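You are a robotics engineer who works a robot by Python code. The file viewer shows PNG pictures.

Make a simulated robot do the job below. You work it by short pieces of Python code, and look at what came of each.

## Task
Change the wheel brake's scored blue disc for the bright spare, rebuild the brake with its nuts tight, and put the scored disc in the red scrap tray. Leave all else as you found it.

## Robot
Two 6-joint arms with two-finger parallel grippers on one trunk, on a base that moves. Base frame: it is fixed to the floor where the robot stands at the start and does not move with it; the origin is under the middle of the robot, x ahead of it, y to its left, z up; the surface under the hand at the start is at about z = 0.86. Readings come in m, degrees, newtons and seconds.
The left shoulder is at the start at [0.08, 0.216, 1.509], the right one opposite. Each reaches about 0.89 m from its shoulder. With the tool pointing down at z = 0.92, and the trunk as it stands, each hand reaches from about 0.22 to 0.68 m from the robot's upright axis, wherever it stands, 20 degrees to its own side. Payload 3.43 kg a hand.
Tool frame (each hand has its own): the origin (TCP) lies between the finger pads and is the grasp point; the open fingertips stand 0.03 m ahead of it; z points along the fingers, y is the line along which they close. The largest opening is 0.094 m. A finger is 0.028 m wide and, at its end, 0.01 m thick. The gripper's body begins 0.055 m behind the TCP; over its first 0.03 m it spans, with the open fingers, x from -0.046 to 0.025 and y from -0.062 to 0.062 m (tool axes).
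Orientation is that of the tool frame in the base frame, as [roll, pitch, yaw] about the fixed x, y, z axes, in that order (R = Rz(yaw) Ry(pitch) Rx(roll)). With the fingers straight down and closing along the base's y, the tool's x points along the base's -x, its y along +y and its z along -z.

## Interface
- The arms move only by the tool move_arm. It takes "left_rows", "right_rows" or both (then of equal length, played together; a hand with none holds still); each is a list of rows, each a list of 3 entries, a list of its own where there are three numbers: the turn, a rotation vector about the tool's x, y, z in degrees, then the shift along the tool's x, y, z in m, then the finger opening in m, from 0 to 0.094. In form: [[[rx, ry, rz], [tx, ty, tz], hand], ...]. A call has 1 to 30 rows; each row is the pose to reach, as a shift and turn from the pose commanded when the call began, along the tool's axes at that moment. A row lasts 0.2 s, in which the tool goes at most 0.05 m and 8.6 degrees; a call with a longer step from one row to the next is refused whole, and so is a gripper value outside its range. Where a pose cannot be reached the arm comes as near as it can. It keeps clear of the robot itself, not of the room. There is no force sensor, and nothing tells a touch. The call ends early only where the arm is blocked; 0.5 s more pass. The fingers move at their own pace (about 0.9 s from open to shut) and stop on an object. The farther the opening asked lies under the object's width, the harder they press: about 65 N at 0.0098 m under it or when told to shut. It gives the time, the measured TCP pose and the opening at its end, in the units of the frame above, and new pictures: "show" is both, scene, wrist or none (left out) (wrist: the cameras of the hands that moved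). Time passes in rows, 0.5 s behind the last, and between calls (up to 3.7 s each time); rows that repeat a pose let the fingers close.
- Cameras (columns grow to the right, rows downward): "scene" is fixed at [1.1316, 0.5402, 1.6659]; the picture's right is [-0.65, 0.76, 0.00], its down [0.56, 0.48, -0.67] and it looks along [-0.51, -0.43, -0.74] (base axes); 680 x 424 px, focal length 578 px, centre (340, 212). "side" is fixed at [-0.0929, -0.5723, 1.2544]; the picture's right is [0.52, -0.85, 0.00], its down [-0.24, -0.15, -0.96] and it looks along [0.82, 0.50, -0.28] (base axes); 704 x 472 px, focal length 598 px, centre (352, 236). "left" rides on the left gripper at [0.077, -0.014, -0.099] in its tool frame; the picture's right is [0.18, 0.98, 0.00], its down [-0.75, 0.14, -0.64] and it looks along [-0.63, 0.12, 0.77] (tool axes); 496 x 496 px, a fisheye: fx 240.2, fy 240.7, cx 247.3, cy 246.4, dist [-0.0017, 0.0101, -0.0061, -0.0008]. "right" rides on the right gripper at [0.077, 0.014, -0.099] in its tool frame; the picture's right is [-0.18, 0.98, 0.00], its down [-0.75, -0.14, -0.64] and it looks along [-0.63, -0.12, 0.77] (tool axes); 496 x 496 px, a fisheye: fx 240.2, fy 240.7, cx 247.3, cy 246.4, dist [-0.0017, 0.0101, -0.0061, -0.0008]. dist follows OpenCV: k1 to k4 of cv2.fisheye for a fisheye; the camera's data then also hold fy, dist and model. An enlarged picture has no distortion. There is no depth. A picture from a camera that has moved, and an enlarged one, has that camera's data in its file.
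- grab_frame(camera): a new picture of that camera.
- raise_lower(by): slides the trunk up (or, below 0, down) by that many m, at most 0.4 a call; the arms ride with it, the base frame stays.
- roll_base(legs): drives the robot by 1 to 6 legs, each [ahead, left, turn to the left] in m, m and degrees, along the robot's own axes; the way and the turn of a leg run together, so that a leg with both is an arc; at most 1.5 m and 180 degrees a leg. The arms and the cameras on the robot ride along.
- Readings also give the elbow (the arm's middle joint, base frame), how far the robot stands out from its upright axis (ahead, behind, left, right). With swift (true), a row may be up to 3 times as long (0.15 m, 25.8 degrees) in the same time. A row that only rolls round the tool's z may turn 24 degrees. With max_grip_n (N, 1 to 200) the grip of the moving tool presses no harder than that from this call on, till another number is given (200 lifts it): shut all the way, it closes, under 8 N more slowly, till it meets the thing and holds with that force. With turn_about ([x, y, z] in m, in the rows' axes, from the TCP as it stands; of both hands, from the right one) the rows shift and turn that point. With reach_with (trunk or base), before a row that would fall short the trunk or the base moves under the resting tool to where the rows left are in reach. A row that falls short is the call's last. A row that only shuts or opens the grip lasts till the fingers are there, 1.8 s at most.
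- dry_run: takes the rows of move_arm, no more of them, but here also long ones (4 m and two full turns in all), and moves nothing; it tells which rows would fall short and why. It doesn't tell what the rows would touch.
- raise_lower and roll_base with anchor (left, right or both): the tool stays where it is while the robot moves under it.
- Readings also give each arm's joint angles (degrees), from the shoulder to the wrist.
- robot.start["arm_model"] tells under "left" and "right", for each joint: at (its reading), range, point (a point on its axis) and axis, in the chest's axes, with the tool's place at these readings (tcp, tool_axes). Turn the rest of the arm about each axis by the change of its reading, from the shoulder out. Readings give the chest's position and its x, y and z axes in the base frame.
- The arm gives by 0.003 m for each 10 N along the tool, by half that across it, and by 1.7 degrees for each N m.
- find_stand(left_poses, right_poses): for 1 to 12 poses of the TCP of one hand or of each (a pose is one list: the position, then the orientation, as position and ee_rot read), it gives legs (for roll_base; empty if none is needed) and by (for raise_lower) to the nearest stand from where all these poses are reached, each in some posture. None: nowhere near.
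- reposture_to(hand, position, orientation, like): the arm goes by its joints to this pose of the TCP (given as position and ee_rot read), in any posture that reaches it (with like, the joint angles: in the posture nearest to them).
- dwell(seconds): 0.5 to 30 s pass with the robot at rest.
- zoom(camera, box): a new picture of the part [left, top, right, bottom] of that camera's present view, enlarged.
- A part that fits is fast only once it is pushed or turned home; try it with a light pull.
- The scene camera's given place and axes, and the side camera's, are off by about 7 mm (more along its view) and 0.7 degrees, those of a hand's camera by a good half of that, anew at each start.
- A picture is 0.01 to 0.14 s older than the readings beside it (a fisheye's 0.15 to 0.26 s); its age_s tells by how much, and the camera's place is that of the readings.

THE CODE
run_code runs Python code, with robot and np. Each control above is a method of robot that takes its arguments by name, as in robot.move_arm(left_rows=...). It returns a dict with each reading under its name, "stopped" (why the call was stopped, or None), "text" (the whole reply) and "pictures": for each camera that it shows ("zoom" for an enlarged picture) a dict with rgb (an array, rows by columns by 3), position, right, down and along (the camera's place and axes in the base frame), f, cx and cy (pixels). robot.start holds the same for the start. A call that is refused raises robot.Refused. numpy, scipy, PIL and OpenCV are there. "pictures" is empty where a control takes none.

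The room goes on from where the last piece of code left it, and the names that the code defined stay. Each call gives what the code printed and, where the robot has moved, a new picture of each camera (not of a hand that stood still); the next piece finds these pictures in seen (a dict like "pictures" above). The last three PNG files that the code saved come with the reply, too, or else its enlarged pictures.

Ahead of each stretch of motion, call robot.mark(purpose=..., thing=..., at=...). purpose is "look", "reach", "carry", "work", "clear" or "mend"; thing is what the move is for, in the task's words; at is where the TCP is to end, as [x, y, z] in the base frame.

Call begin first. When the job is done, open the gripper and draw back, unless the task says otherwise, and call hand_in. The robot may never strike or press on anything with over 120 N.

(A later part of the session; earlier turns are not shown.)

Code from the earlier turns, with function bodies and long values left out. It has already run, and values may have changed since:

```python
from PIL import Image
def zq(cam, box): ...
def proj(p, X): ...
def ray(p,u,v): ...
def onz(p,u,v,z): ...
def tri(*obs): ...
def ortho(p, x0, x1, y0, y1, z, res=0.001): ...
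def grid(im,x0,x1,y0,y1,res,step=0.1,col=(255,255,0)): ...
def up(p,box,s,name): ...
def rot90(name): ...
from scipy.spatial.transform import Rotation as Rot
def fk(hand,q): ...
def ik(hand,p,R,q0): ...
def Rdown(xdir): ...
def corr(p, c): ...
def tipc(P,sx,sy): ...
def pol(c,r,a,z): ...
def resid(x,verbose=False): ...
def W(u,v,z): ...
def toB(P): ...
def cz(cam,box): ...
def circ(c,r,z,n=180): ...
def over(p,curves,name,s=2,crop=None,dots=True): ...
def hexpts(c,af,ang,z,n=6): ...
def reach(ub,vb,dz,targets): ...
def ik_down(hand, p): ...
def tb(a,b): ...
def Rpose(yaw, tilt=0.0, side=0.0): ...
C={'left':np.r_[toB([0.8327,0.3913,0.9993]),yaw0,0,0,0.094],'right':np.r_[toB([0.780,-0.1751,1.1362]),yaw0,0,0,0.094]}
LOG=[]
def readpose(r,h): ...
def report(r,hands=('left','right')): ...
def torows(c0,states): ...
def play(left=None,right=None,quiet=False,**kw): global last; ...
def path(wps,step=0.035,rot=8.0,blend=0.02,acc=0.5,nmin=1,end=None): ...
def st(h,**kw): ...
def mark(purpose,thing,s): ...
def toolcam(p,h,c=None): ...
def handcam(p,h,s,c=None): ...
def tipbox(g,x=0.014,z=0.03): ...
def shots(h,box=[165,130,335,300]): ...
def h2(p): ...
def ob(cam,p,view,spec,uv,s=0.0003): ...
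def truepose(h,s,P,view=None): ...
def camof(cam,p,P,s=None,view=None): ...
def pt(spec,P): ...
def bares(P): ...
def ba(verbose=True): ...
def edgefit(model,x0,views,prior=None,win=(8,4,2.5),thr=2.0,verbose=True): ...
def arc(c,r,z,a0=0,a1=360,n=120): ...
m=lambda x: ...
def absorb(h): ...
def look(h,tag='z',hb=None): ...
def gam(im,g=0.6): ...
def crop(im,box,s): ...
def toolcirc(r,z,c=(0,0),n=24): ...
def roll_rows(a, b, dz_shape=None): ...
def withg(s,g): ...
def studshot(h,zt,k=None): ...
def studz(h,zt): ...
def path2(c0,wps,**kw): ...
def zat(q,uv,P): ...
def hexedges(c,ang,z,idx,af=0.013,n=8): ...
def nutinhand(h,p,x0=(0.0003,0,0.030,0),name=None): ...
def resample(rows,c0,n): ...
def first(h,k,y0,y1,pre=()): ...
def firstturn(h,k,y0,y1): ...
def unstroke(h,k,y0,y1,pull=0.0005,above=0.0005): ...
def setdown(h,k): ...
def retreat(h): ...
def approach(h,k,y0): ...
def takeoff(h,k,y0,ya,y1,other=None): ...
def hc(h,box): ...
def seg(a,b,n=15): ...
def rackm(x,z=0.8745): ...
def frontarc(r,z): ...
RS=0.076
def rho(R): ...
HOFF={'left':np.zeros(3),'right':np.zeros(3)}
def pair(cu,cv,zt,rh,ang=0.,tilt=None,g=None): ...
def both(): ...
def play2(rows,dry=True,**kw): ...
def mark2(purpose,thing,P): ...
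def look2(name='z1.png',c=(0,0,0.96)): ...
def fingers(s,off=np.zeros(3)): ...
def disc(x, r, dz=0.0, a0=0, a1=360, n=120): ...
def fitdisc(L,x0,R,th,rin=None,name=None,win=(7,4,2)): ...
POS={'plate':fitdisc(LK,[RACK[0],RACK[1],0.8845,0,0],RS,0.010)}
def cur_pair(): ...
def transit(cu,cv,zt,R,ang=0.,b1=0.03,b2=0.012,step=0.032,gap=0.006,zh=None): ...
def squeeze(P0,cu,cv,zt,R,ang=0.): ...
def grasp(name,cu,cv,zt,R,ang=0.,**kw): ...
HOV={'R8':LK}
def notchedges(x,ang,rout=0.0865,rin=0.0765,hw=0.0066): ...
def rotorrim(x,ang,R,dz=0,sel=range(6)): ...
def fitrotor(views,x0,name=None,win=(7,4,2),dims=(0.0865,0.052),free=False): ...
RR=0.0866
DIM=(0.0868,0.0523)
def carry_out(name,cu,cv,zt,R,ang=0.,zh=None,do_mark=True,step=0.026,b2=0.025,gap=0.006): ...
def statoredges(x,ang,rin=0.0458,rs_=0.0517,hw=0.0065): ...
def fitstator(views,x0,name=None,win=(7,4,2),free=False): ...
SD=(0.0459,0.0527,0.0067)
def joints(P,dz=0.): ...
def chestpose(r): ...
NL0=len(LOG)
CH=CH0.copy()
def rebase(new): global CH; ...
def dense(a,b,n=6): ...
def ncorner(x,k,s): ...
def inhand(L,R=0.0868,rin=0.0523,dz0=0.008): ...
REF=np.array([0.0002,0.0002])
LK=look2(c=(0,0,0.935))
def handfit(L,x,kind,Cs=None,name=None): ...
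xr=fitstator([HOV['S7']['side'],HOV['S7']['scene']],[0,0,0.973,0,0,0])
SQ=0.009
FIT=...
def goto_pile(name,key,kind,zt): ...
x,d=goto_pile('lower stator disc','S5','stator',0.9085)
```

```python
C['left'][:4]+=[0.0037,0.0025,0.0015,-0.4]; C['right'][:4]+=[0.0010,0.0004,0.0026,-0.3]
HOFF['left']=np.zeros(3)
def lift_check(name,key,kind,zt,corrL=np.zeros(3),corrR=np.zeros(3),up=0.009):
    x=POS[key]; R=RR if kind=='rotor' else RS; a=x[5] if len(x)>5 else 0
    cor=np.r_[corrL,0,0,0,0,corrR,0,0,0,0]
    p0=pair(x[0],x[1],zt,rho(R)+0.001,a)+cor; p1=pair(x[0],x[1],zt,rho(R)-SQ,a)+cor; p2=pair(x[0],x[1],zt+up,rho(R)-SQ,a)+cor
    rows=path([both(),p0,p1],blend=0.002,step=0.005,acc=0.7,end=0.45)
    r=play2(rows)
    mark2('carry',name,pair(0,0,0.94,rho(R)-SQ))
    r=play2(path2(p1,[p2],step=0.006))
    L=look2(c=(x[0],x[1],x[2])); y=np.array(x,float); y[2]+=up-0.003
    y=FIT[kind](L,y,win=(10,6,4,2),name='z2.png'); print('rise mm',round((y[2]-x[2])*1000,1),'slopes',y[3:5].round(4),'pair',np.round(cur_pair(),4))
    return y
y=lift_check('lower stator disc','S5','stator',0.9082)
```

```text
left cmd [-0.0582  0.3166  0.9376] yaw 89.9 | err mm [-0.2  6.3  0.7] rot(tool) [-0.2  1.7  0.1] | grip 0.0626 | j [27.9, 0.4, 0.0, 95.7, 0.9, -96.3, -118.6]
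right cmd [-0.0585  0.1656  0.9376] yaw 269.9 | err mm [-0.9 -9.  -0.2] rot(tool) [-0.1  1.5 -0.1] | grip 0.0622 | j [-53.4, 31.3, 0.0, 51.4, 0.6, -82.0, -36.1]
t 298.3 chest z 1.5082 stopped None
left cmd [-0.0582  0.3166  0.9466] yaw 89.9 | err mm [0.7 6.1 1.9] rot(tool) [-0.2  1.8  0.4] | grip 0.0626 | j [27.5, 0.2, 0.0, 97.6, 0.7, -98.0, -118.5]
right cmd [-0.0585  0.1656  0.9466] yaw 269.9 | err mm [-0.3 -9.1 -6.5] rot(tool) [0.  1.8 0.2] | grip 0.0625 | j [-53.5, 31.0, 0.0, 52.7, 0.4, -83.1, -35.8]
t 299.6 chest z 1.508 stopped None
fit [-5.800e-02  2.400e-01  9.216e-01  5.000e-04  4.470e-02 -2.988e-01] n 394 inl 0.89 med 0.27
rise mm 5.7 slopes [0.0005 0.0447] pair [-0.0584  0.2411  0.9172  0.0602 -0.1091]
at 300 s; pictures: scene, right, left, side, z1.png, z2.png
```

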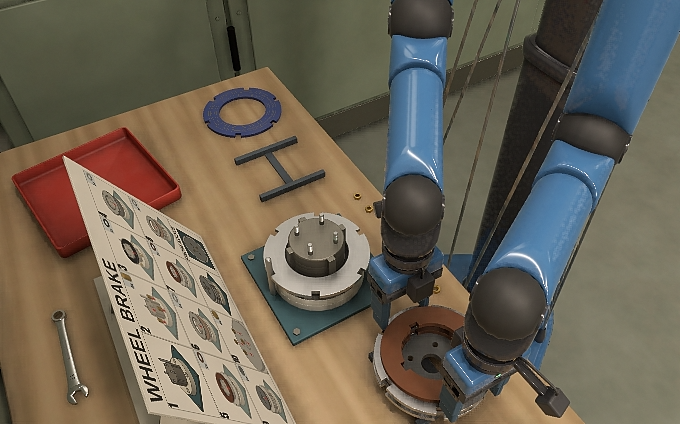

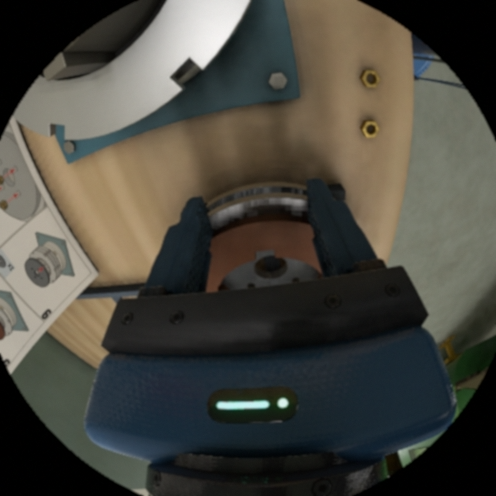

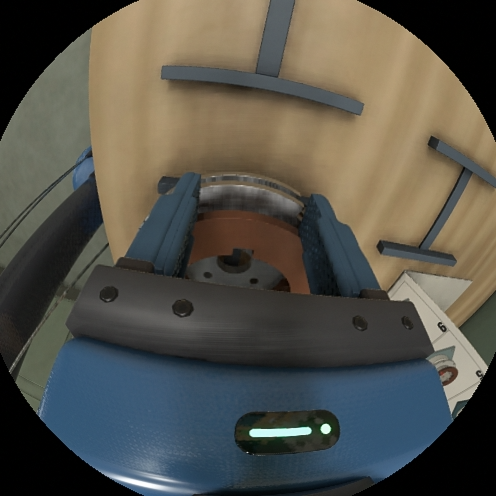

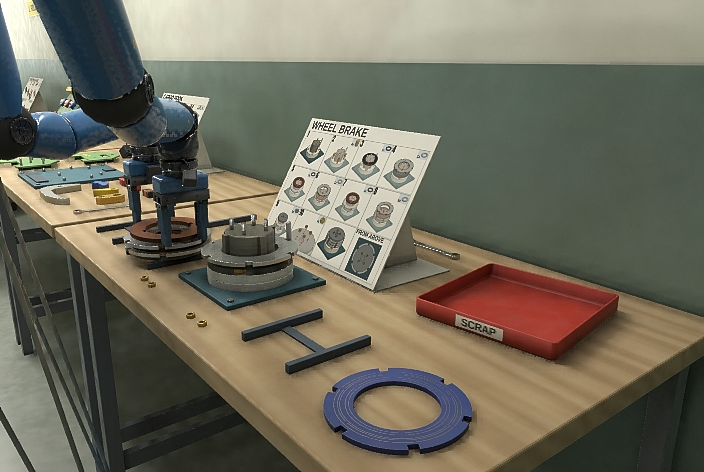

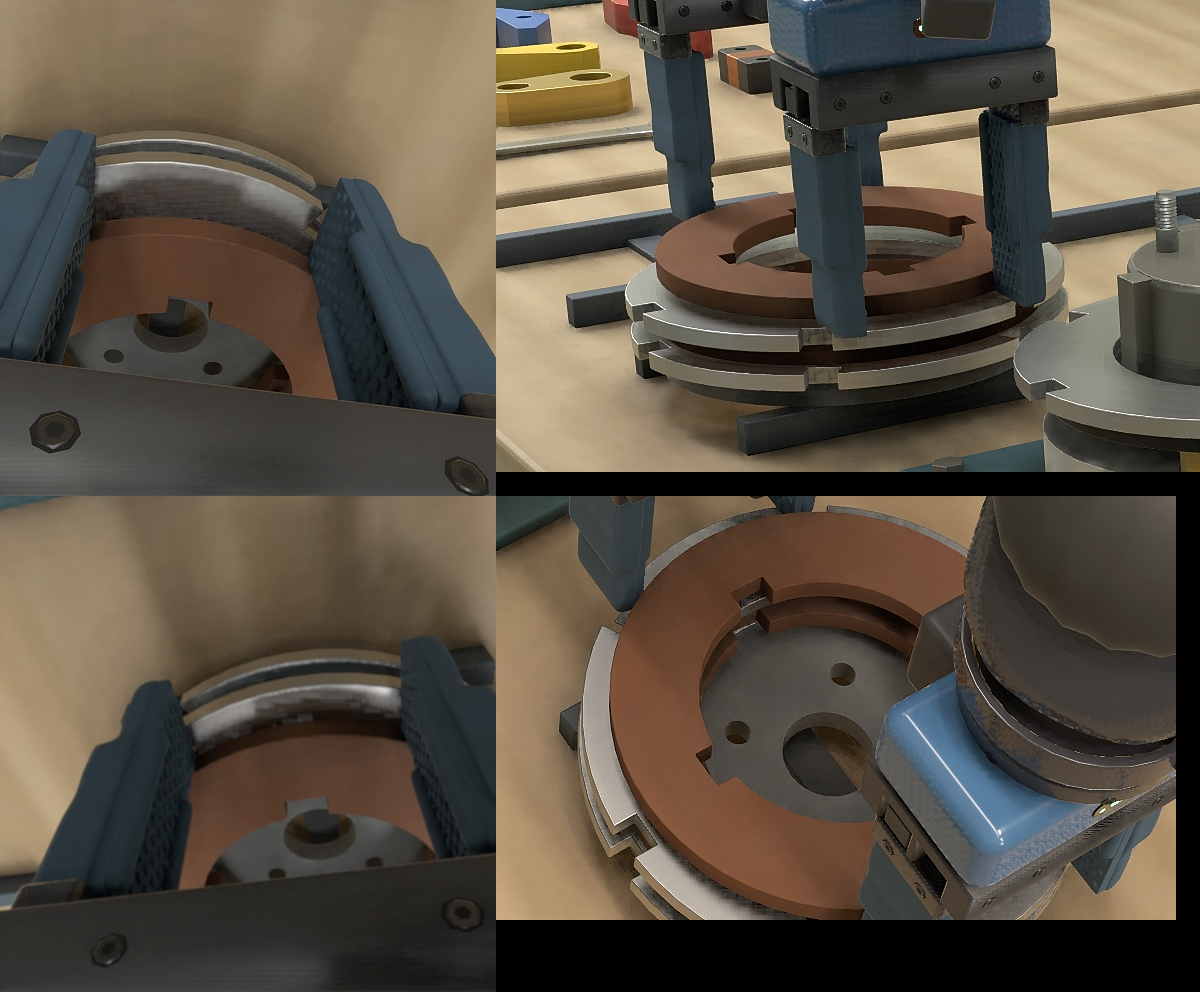

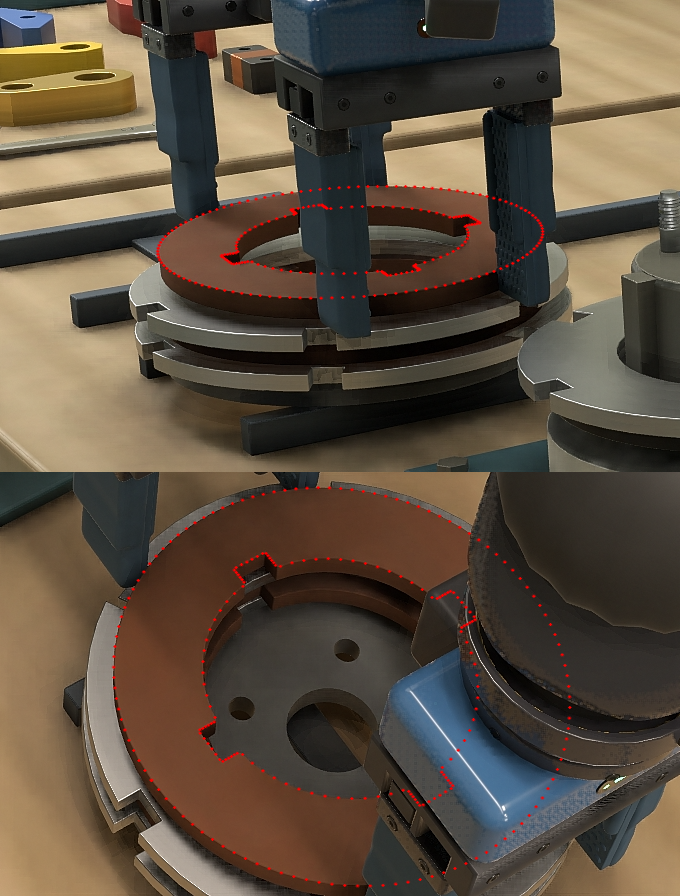

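```python
def to_hover(y,kind,ztop,ease=0.001,zh=0.999):
    u,v,z,rh,a=cur_pair(); rh+=ease; dzt=y[2]-z+0.001
    tu,tv,ta=0.0002-(y[0]-u)*0.3,0.0002-(y[1]-v)*0.3,a-y[5]
    rows=path2(both(),[pair(u,v,zh-0.002,rh,a),pair(tu,tv,zh,rh,ta),pair(tu,tv,ztop-dzt,rh,ta)],blend=[0.025,0.008],step=0.022,acc=0.25,end=0.25)
    r=play2(rows)
    L=look2(); x=FIT[kind](L,[0,0,ztop,0,0.015,0],win=(10,6,4,2),name='z2.png'); print('pair',np.round(cur_pair(),4))
    return x
x=to_hover(y,'stator',0.9745)
```

```text
left cmd [-2.000e-04  7.700e-02  9.985e-01] yaw 90.2 | err mm [-1.2  4.9 -2.2] rot(tool) [0.4 2.  0.1] | grip 0.0626 | j [-11.5, 4.4, 0.0, 101.5, 0.6, -106.2, -78.7]
right cmd [ 3.000e-04 -7.590e-02  9.985e-01] yaw 270.2 | err mm [-1.4 -8.  -5.5] rot(tool) [ 0.1  1.8 -0.1] | grip 0.0627 | j [-26.6, 9.6, 0.0, 94.5, 0.6, -103.7, -62.9]
t 304.2 chest z 1.508 stopped None
fit [-1.300e-03 -4.000e-04  9.732e-01 -1.700e-03  8.700e-03  2.489e-01] n 405 inl 0.86 med 0.24
pair [1.000e-04 5.000e-04 9.691e-01 6.120e-02 1.897e-01]
at 304 s; pictures: scene, right, left, side, z1.png, z2.png
```

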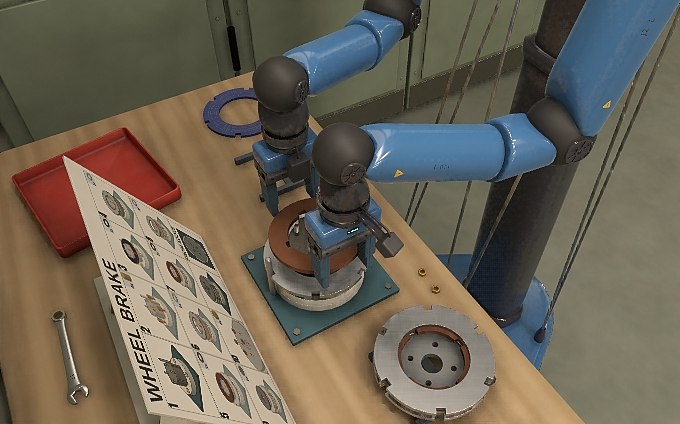

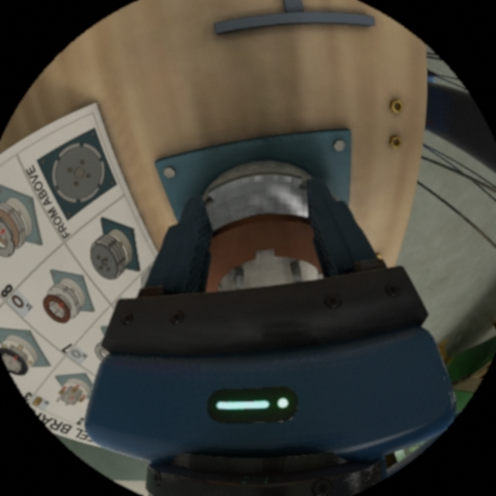

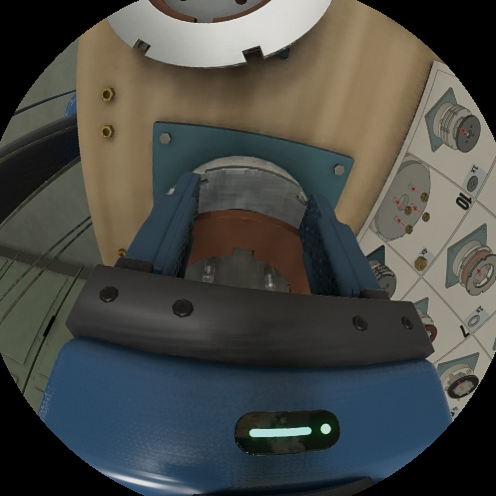

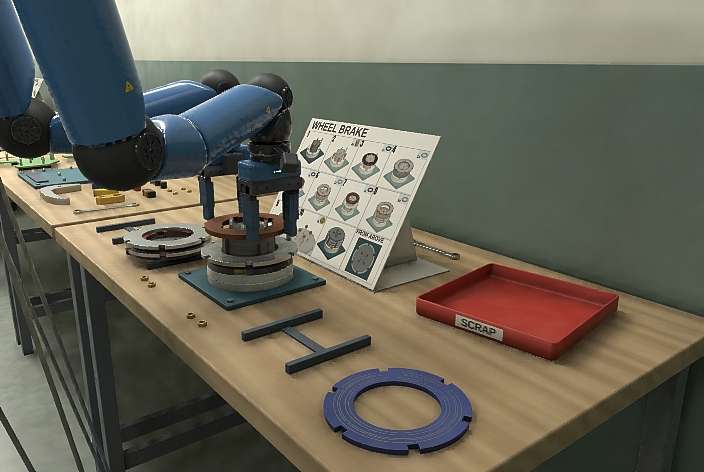

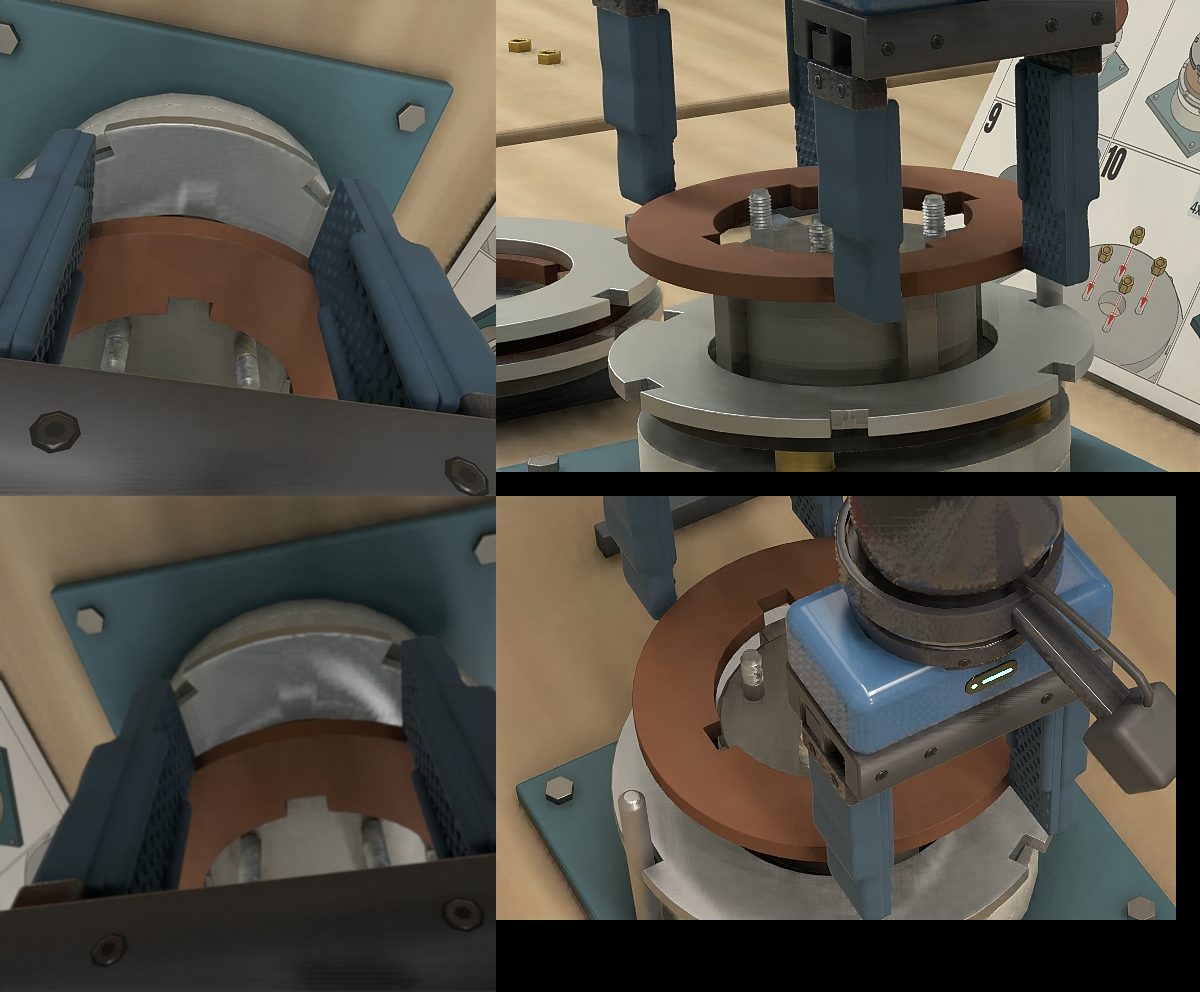

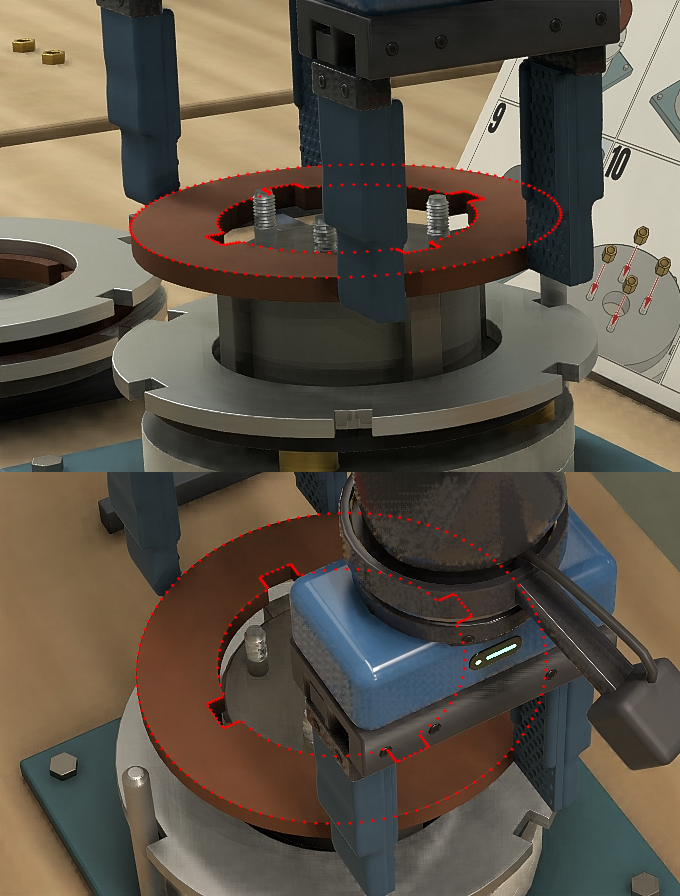

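```python
def insert(x,kind,ztop,R,enter=0.011,extra=0.0015):
    u,v,z,rh,a=cur_pair(); u2,v2=np.array([u,v])+REF-x[:2]; a2=a+0.05-x[5]
    p1=pair(u2,v2,z-0.001,rh,a2); p2=pair(u2,v2,z-enter,rh,a2)
    r=play2([p1]+path2(p1,[p2],step=0.004,acc=0.4))
    L=look2(); y=FIT[kind](L,[0,0,x[2]-enter,x[3],x[4],0],win=(10,6,4,2))
    assert y[2]<x[2]-enter+0.0025 and abs(y[3])<0.02 and abs(y[4]-x[4])<0.02,'caught'
    zz=z-enter-(y[2]-ztop)-extra
    g=pair(u2,v2,zz,rh,a2); o=pair(u2,v2,zz+0.001,rho(R)+0.005,a2)
    r=play2(path([both(),g],step=0.012,acc=0.5,end=0.22)+path([g,o],step=0.007,acc=0.5,end=0.6))
    L=look2(c=(0,0,ztop+0.005)); y=FIT[kind](L,[0,0,ztop,0,0,0],name='z2.png'); print('seat error mm',round((y[2]-ztop)*1000,2))
    return y
SEAT={}
SEAT['S5']=insert(x,'stator',0.9349,RS,extra=0.001)
```

```text
left cmd [0.0016 0.0776 0.9875] yaw 90.0 | err mm [-0.4  4.9 -3.3] rot(tool) [ 0.4  1.8 -0.1] | grip 0.0626 | j [-11.2, 4.5, 0.0, 99.4, 0.8, -104.1, -79.0]
right cmd [ 0.0016 -0.0753  0.9875] yaw 270.0 | err mm [-1.  -8.1 -5. ] rot(tool) [ 0.1  1.8 -0.1] | grip 0.0627 | j [-26.5, 9.7, 0.0, 92.3, 0.7, -101.6, -63.0]
t 306.0 chest z 1.5085 stopped None
fit [ 8.000e-04  0.000e+00  9.620e-01 -2.200e-03  9.600e-03  2.396e-01] n 399 inl 0.83 med 0.24
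left cmd [0.0016 0.0906 0.9603] yaw 90.0 | err mm [-0.  -0.9 -0.4] rot(tool) [0.  0.  0.1] | grip 0.0621 | j [-9.2, 3.8, 0.0, 95.7, 2.5, -99.0, -80.9]
right cmd [ 0.0016 -0.0883  0.9603] yaw 270.0 | err mm [ 0.2  0.6 -3.2] rot(tool) [0.3 0.  0. ] | grip 0.0619 | j [-25.2, 8.7, 0.0, 89.2, 2.1, -96.5, -64.1]
t 308.3 chest z 1.5085 stopped None
fit [ 8.000e-04  5.000e-04  9.348e-01  1.600e-03 -1.200e-03  2.483e-01] n 325 inl 0.81 med 0.25
seat error mm -0.11
at 308 s; pictures: scene, right, left, side, z1.png, z2.png
```

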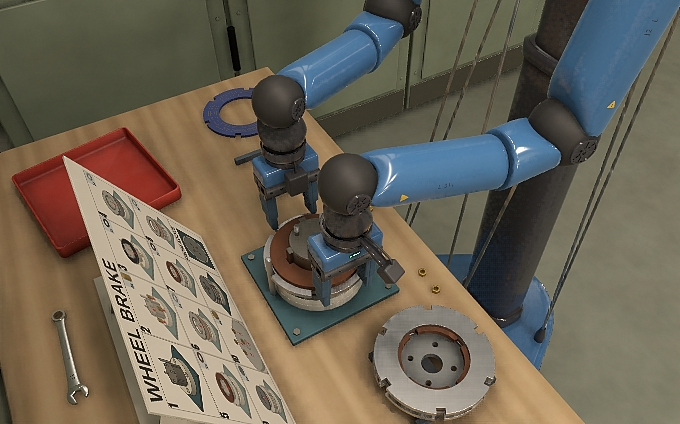

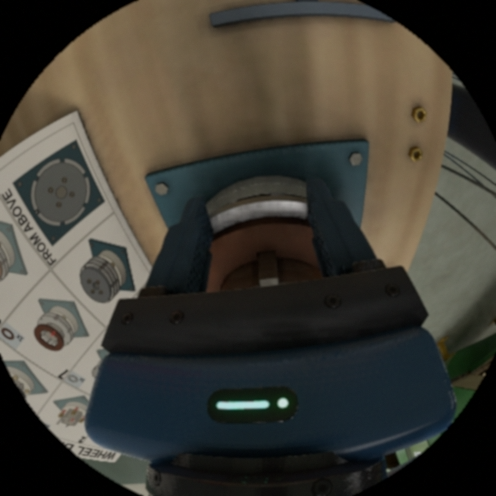

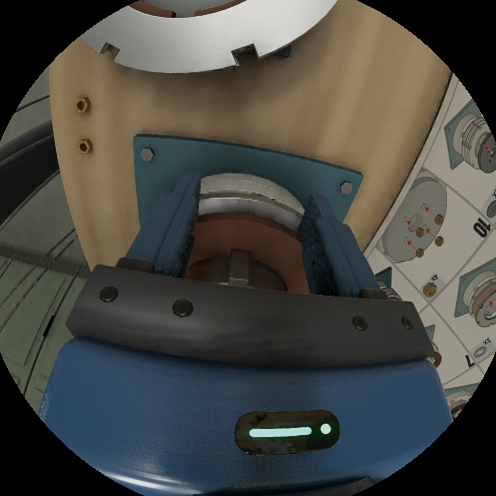

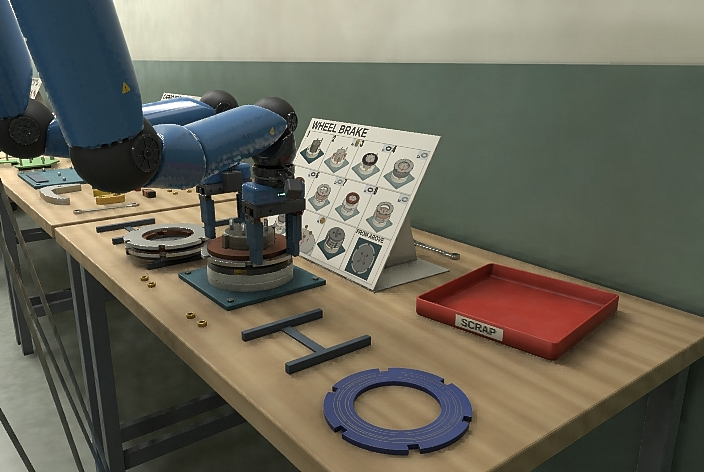

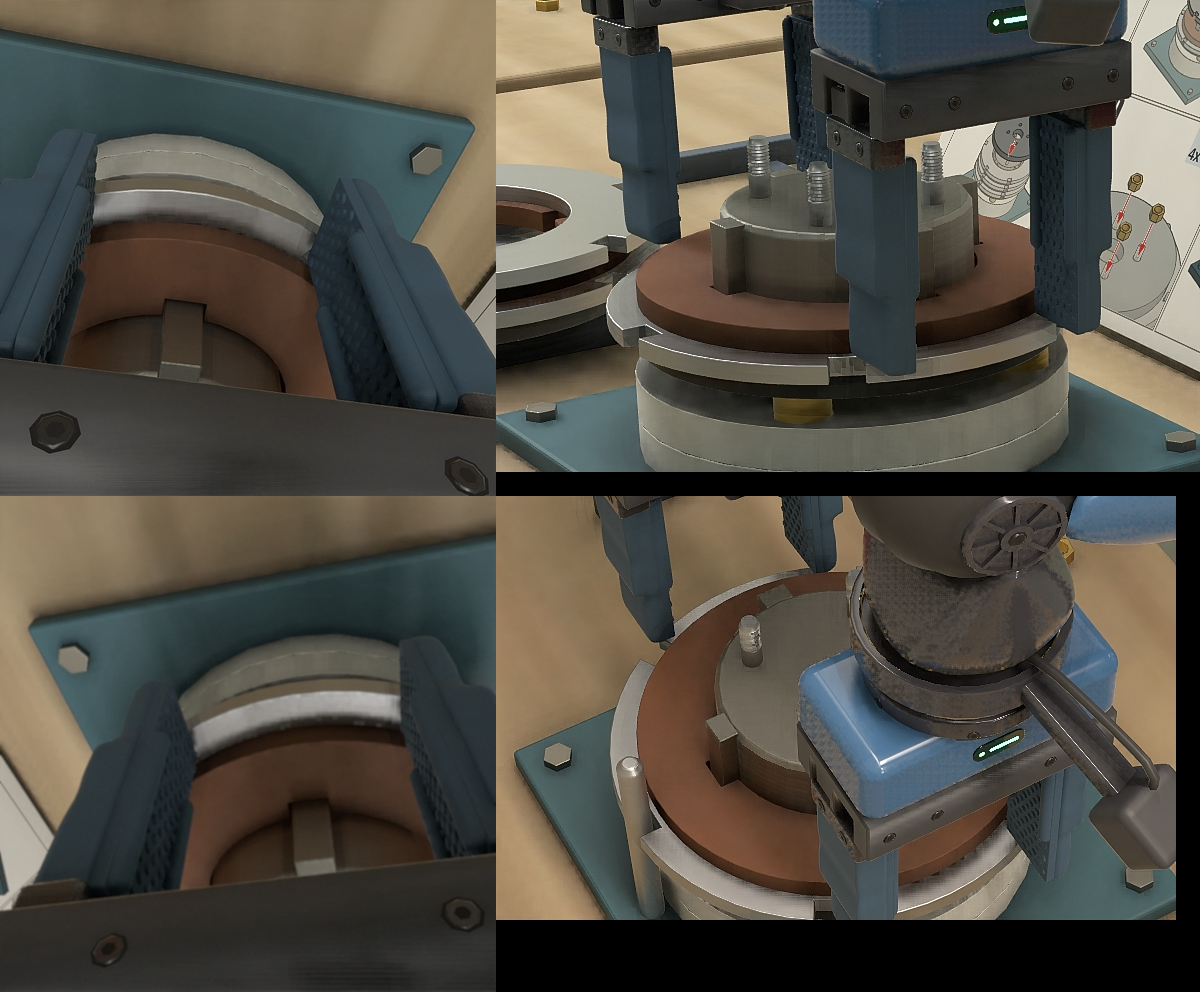

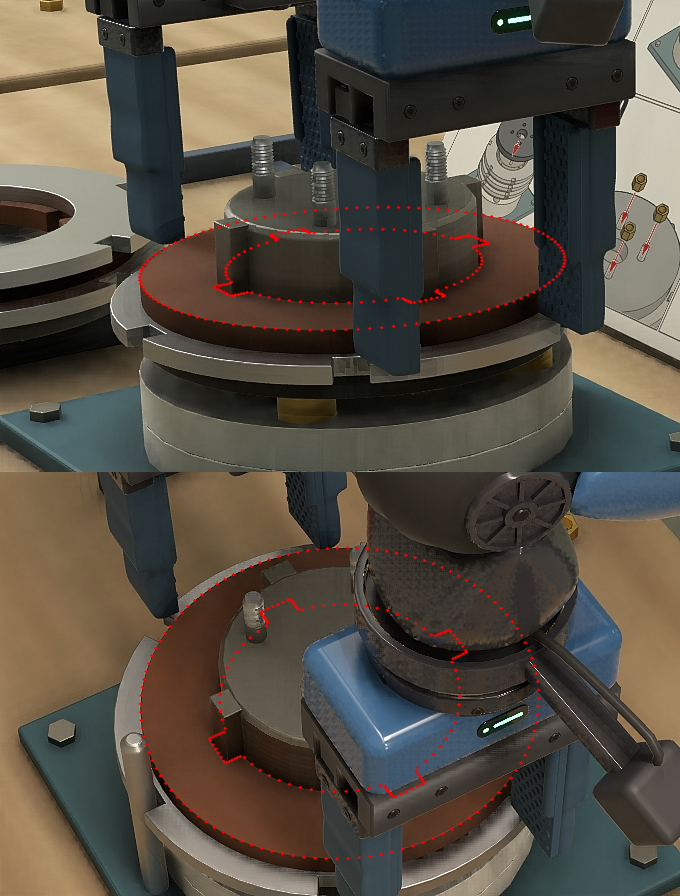

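```python
C['right'][2]-=0.0013
SQ=0.0085
def goto_pile(name,key,kind,zt):
    x=POS[key]; R=RR if kind=='rotor' else RS
    rows=transit(x[0],x[1],zt,R,x[5] if len(x)>5 else 0,b1=0.012,b2=0.02,gap=0.005,zh=0.996)
    rows=rows[:-1]+[rows[-1]+(rows[-2]-rows[-1])*0.12,rows[-1]]
    mark2('reach',name,rows[-1]); r=play2(rows)
    L=look2(c=(x[0],x[1],x[2])); x=FIT[kind](L,x); POS[key]=x
    d=handfit(L,x,kind,name='z2.png'); print('pair',np.round(cur_pair(),4))
    e={h:readpose(r,h)[0]-C[h][:3] for h in C}
    return x,d,e
x,d,e=goto_pile('middle rotor disc','R6','rotor',0.8965)
```

```text
left cmd [-0.0598  0.3423  0.9259] yaw 90.1 | err mm [-0.1 -1.5 -0.1] rot(tool) [0.1 0.2 0.1] | grip 0.0621 | j [31.1, 2.1, 0.0, 91.5, 2.1, -94.8, -121.5]
right cmd [-0.0595  0.1404  0.9259] yaw 270.1 | err mm [-2.5  0.5 -0.3] rot(tool) [0.3 0.  0.1] | grip 0.0619 | j [-52.3, 27.6, 0.0, 55.6, 1.3, -81.1, -37.4]
t 312.0 chest z 1.5092 stopped None
fit [-5.960e-02  2.414e-01  9.068e-01  2.500e-03  2.000e-04  7.330e-02] n 379 inl 0.8 med 0.29
seen shift mm {'left': array([-0.48,  0.64, -0.03]), 'right': array([ 1.  , -2.07, -0.64])}
pair [-0.0596  0.2413  0.8965  0.0857  0.0883]
at 312 s; pictures: scene, right, left, side, z1.png, z2.png
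```

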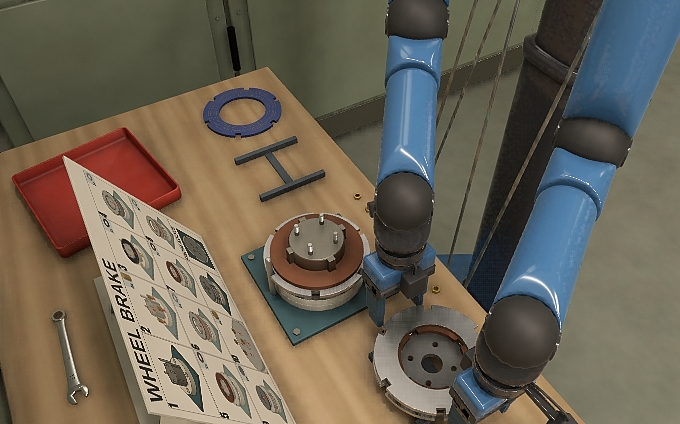

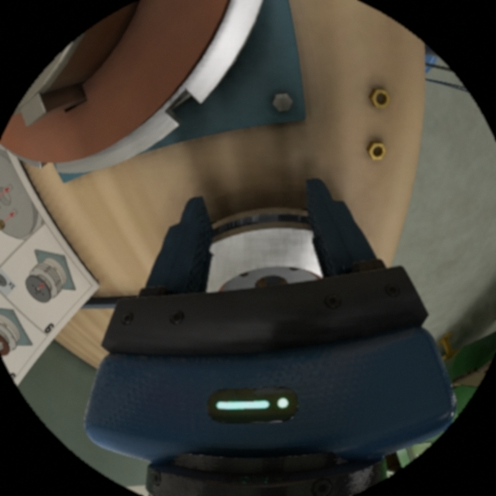

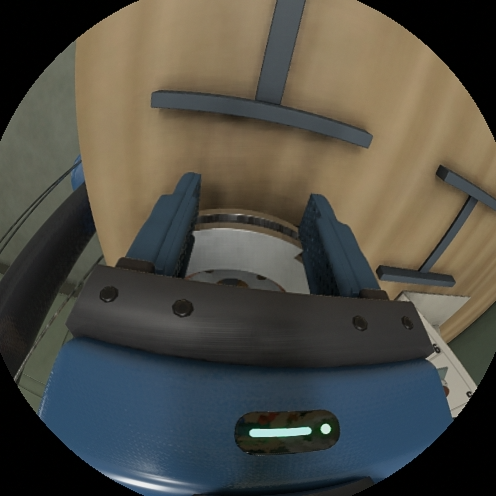

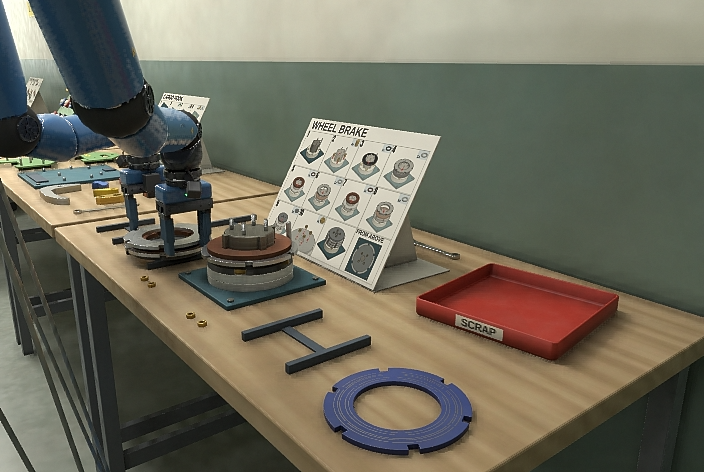

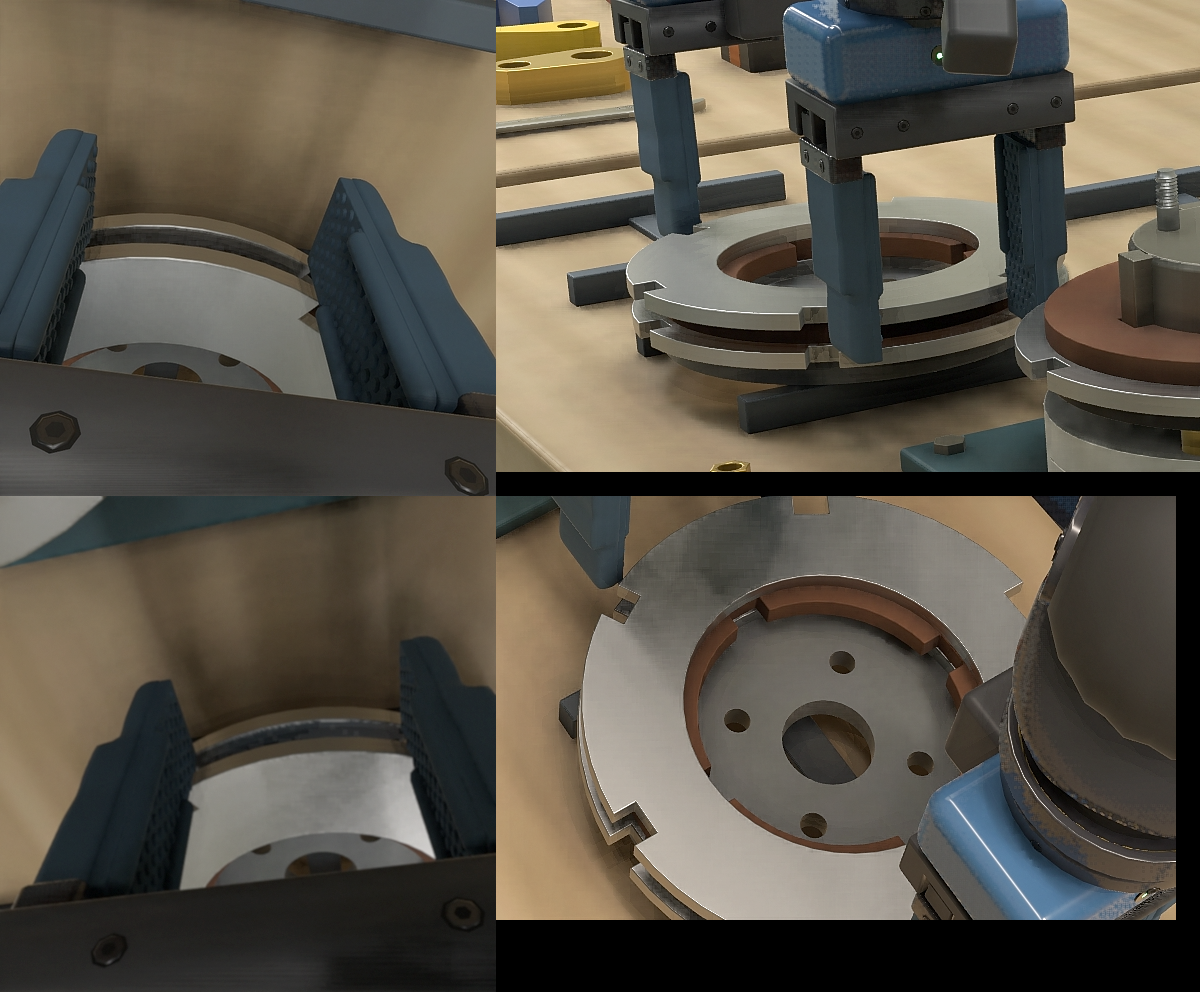

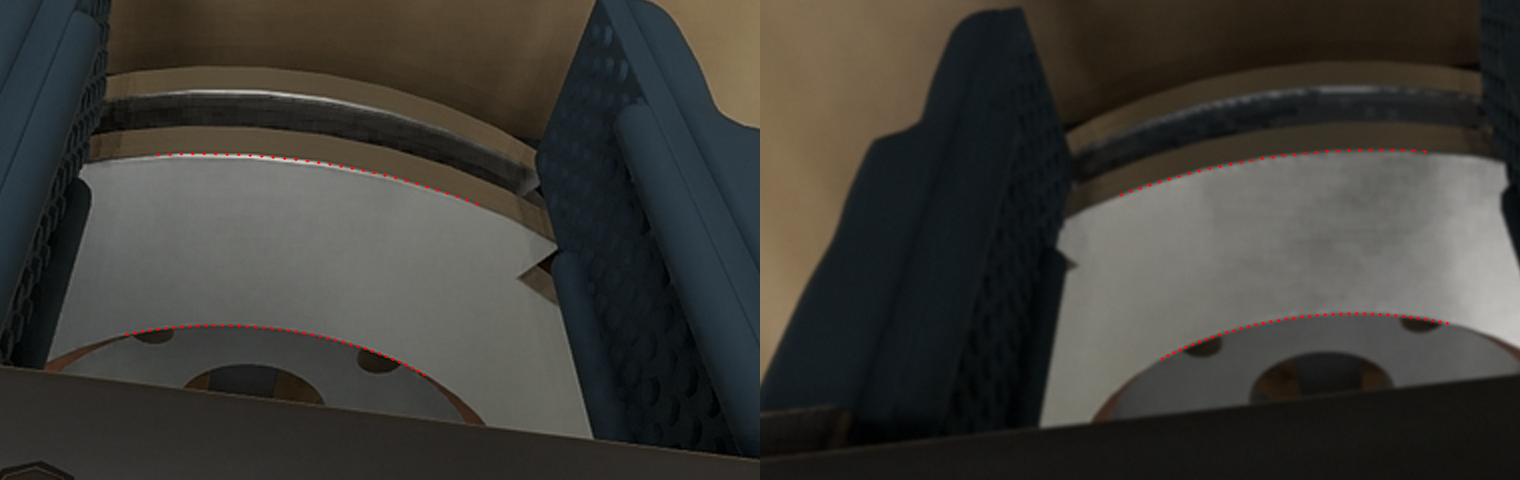

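```python
def cors(d,e,zc=False):
    out=[]
    for h in ('left','right'):
        c=np.zeros(3); c[0]=0.75*d[h][0]-0.25*e[h][0]
        if zc: c[2]=np.clip(0.5*d[h][2]-0.5*e[h][2],-0.002,0.002)
        out.append(c)
    print('corrections mm',np.round(np.array(out)*1000,1).tolist()); return out
cl,cr=cors(d,e)
y=lift_check('middle rotor disc','R6','rotor',0.8965,cl,cr,up=0.012)
assert abs(y[3])<0.012 and y[2]-POS['R6'][2]>0.005
def to_hover(y,kind,ztop,ease=0.0005,zh=0.999):
    u,v,z,rh,a=cur_pair(); rh+=ease; dzt=y[2]-z-0.0005
    P=both(); cor=P-pair(u,v,z,rh-ease,a)
    tu,tv,ta=0.0012-(y[0]-u)*0.3,0.0006-(y[1]-v)*0.3,a-y[5]
    rows=path2(P,[pair(u,v,zh-0.002,rh,a)+cor,pair(tu,tv,zh,rh,ta)+cor,pair(tu,tv,ztop-dzt,rh,ta)+cor],blend=[0.025,0.008],step=0.022,acc=0.25,end=0.25)
    r=play2(rows)
    L=look2(); x=FIT[kind](L,[0,0,ztop,0,0.015,0],win=(10,6,4,2),name='z2.png'); print('pair',np.round(cur_pair(),4))
    return x
x=to_hover(y,'rotor',0.9735,zh=0.996)
```

```text
corrections mm [[-0.3, 0.0, 0.0], [1.4, 0.0, 0.0]]
left cmd [-0.06    0.3289  0.9259] yaw 90.1 | err mm [-1.7  6.3  1. ] rot(tool) [-0.1  1.5 -0.1] | grip 0.0621 | j [29.6, 1.0, 0.0, 92.8, 0.9, -94.2, -119.9]
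right cmd [-0.0581  0.1539  0.9259] yaw 270.1 | err mm [-1.3 -7.6 -0.9] rot(tool) [0.2 1.4 0.1] | grip 0.0618 | j [-52.8, 29.5, 0.0, 52.5, 0.5, -81.0, -36.8]
t 313.3 chest z 1.5093 stopped None
left cmd [-0.06    0.3289  0.9379] yaw 90.1 | err mm [ 0.6  5.5 -1.7] rot(tool) [0.  1.5 0.1] | grip 0.0621 | j [29.4, 0.9, 0.0, 94.9, 0.8, -96.2, -119.8]
right cmd [-0.0581  0.1539  0.9379] yaw 270.1 | err mm [-0.8 -8.1 -6.2] rot(tool) [0.1 1.7 0.2] | grip 0.0618 | j [-52.9, 29.1, 0.0, 54.5, 0.4, -82.9, -36.6]
t 314.6 chest z 1.509 stopped None
fit [-5.910e-02  2.409e-01  9.152e-01  3.000e-04  2.370e-02 -4.954e-01] n 372 inl 0.81 med 0.3
rise mm 8.4 slopes [0.0003 0.0237] pair [-0.0591  0.2414  0.9085  0.0722  0.0733]
left cmd [-5.000e-04  8.870e-02  9.966e-01] yaw 90.6 | err mm [-0.8  5.1 -2.4] rot(tool) [ 0.1  1.6 -0.3] | grip 0.0622 | j [-9.5, 3.8, 0.0, 101.8, 0.9, -105.6, -79.9]
right cmd [ 0.003  -0.0872  0.9966] yaw 270.6 | err mm [-0.7 -5.9 -3.9] rot(tool) [ 0.4  1.4 -0.3] | grip 0.0620 | j [-25.1, 9.2, 0.0, 95.0, 0.8, -103.5, -65.0]
t 319.3 chest z 1.5087 stopped None
fit [ 7.000e-04  8.000e-04  9.745e-01 -1.500e-03  5.600e-03  5.465e-01] n 413 inl 0.78 med 0.45
pair [1.200e-03 7.000e-04 9.673e-01 7.270e-02 5.687e-01]
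at 319 s; pictures: scene, right, left, side, z1.png, z2.png
```

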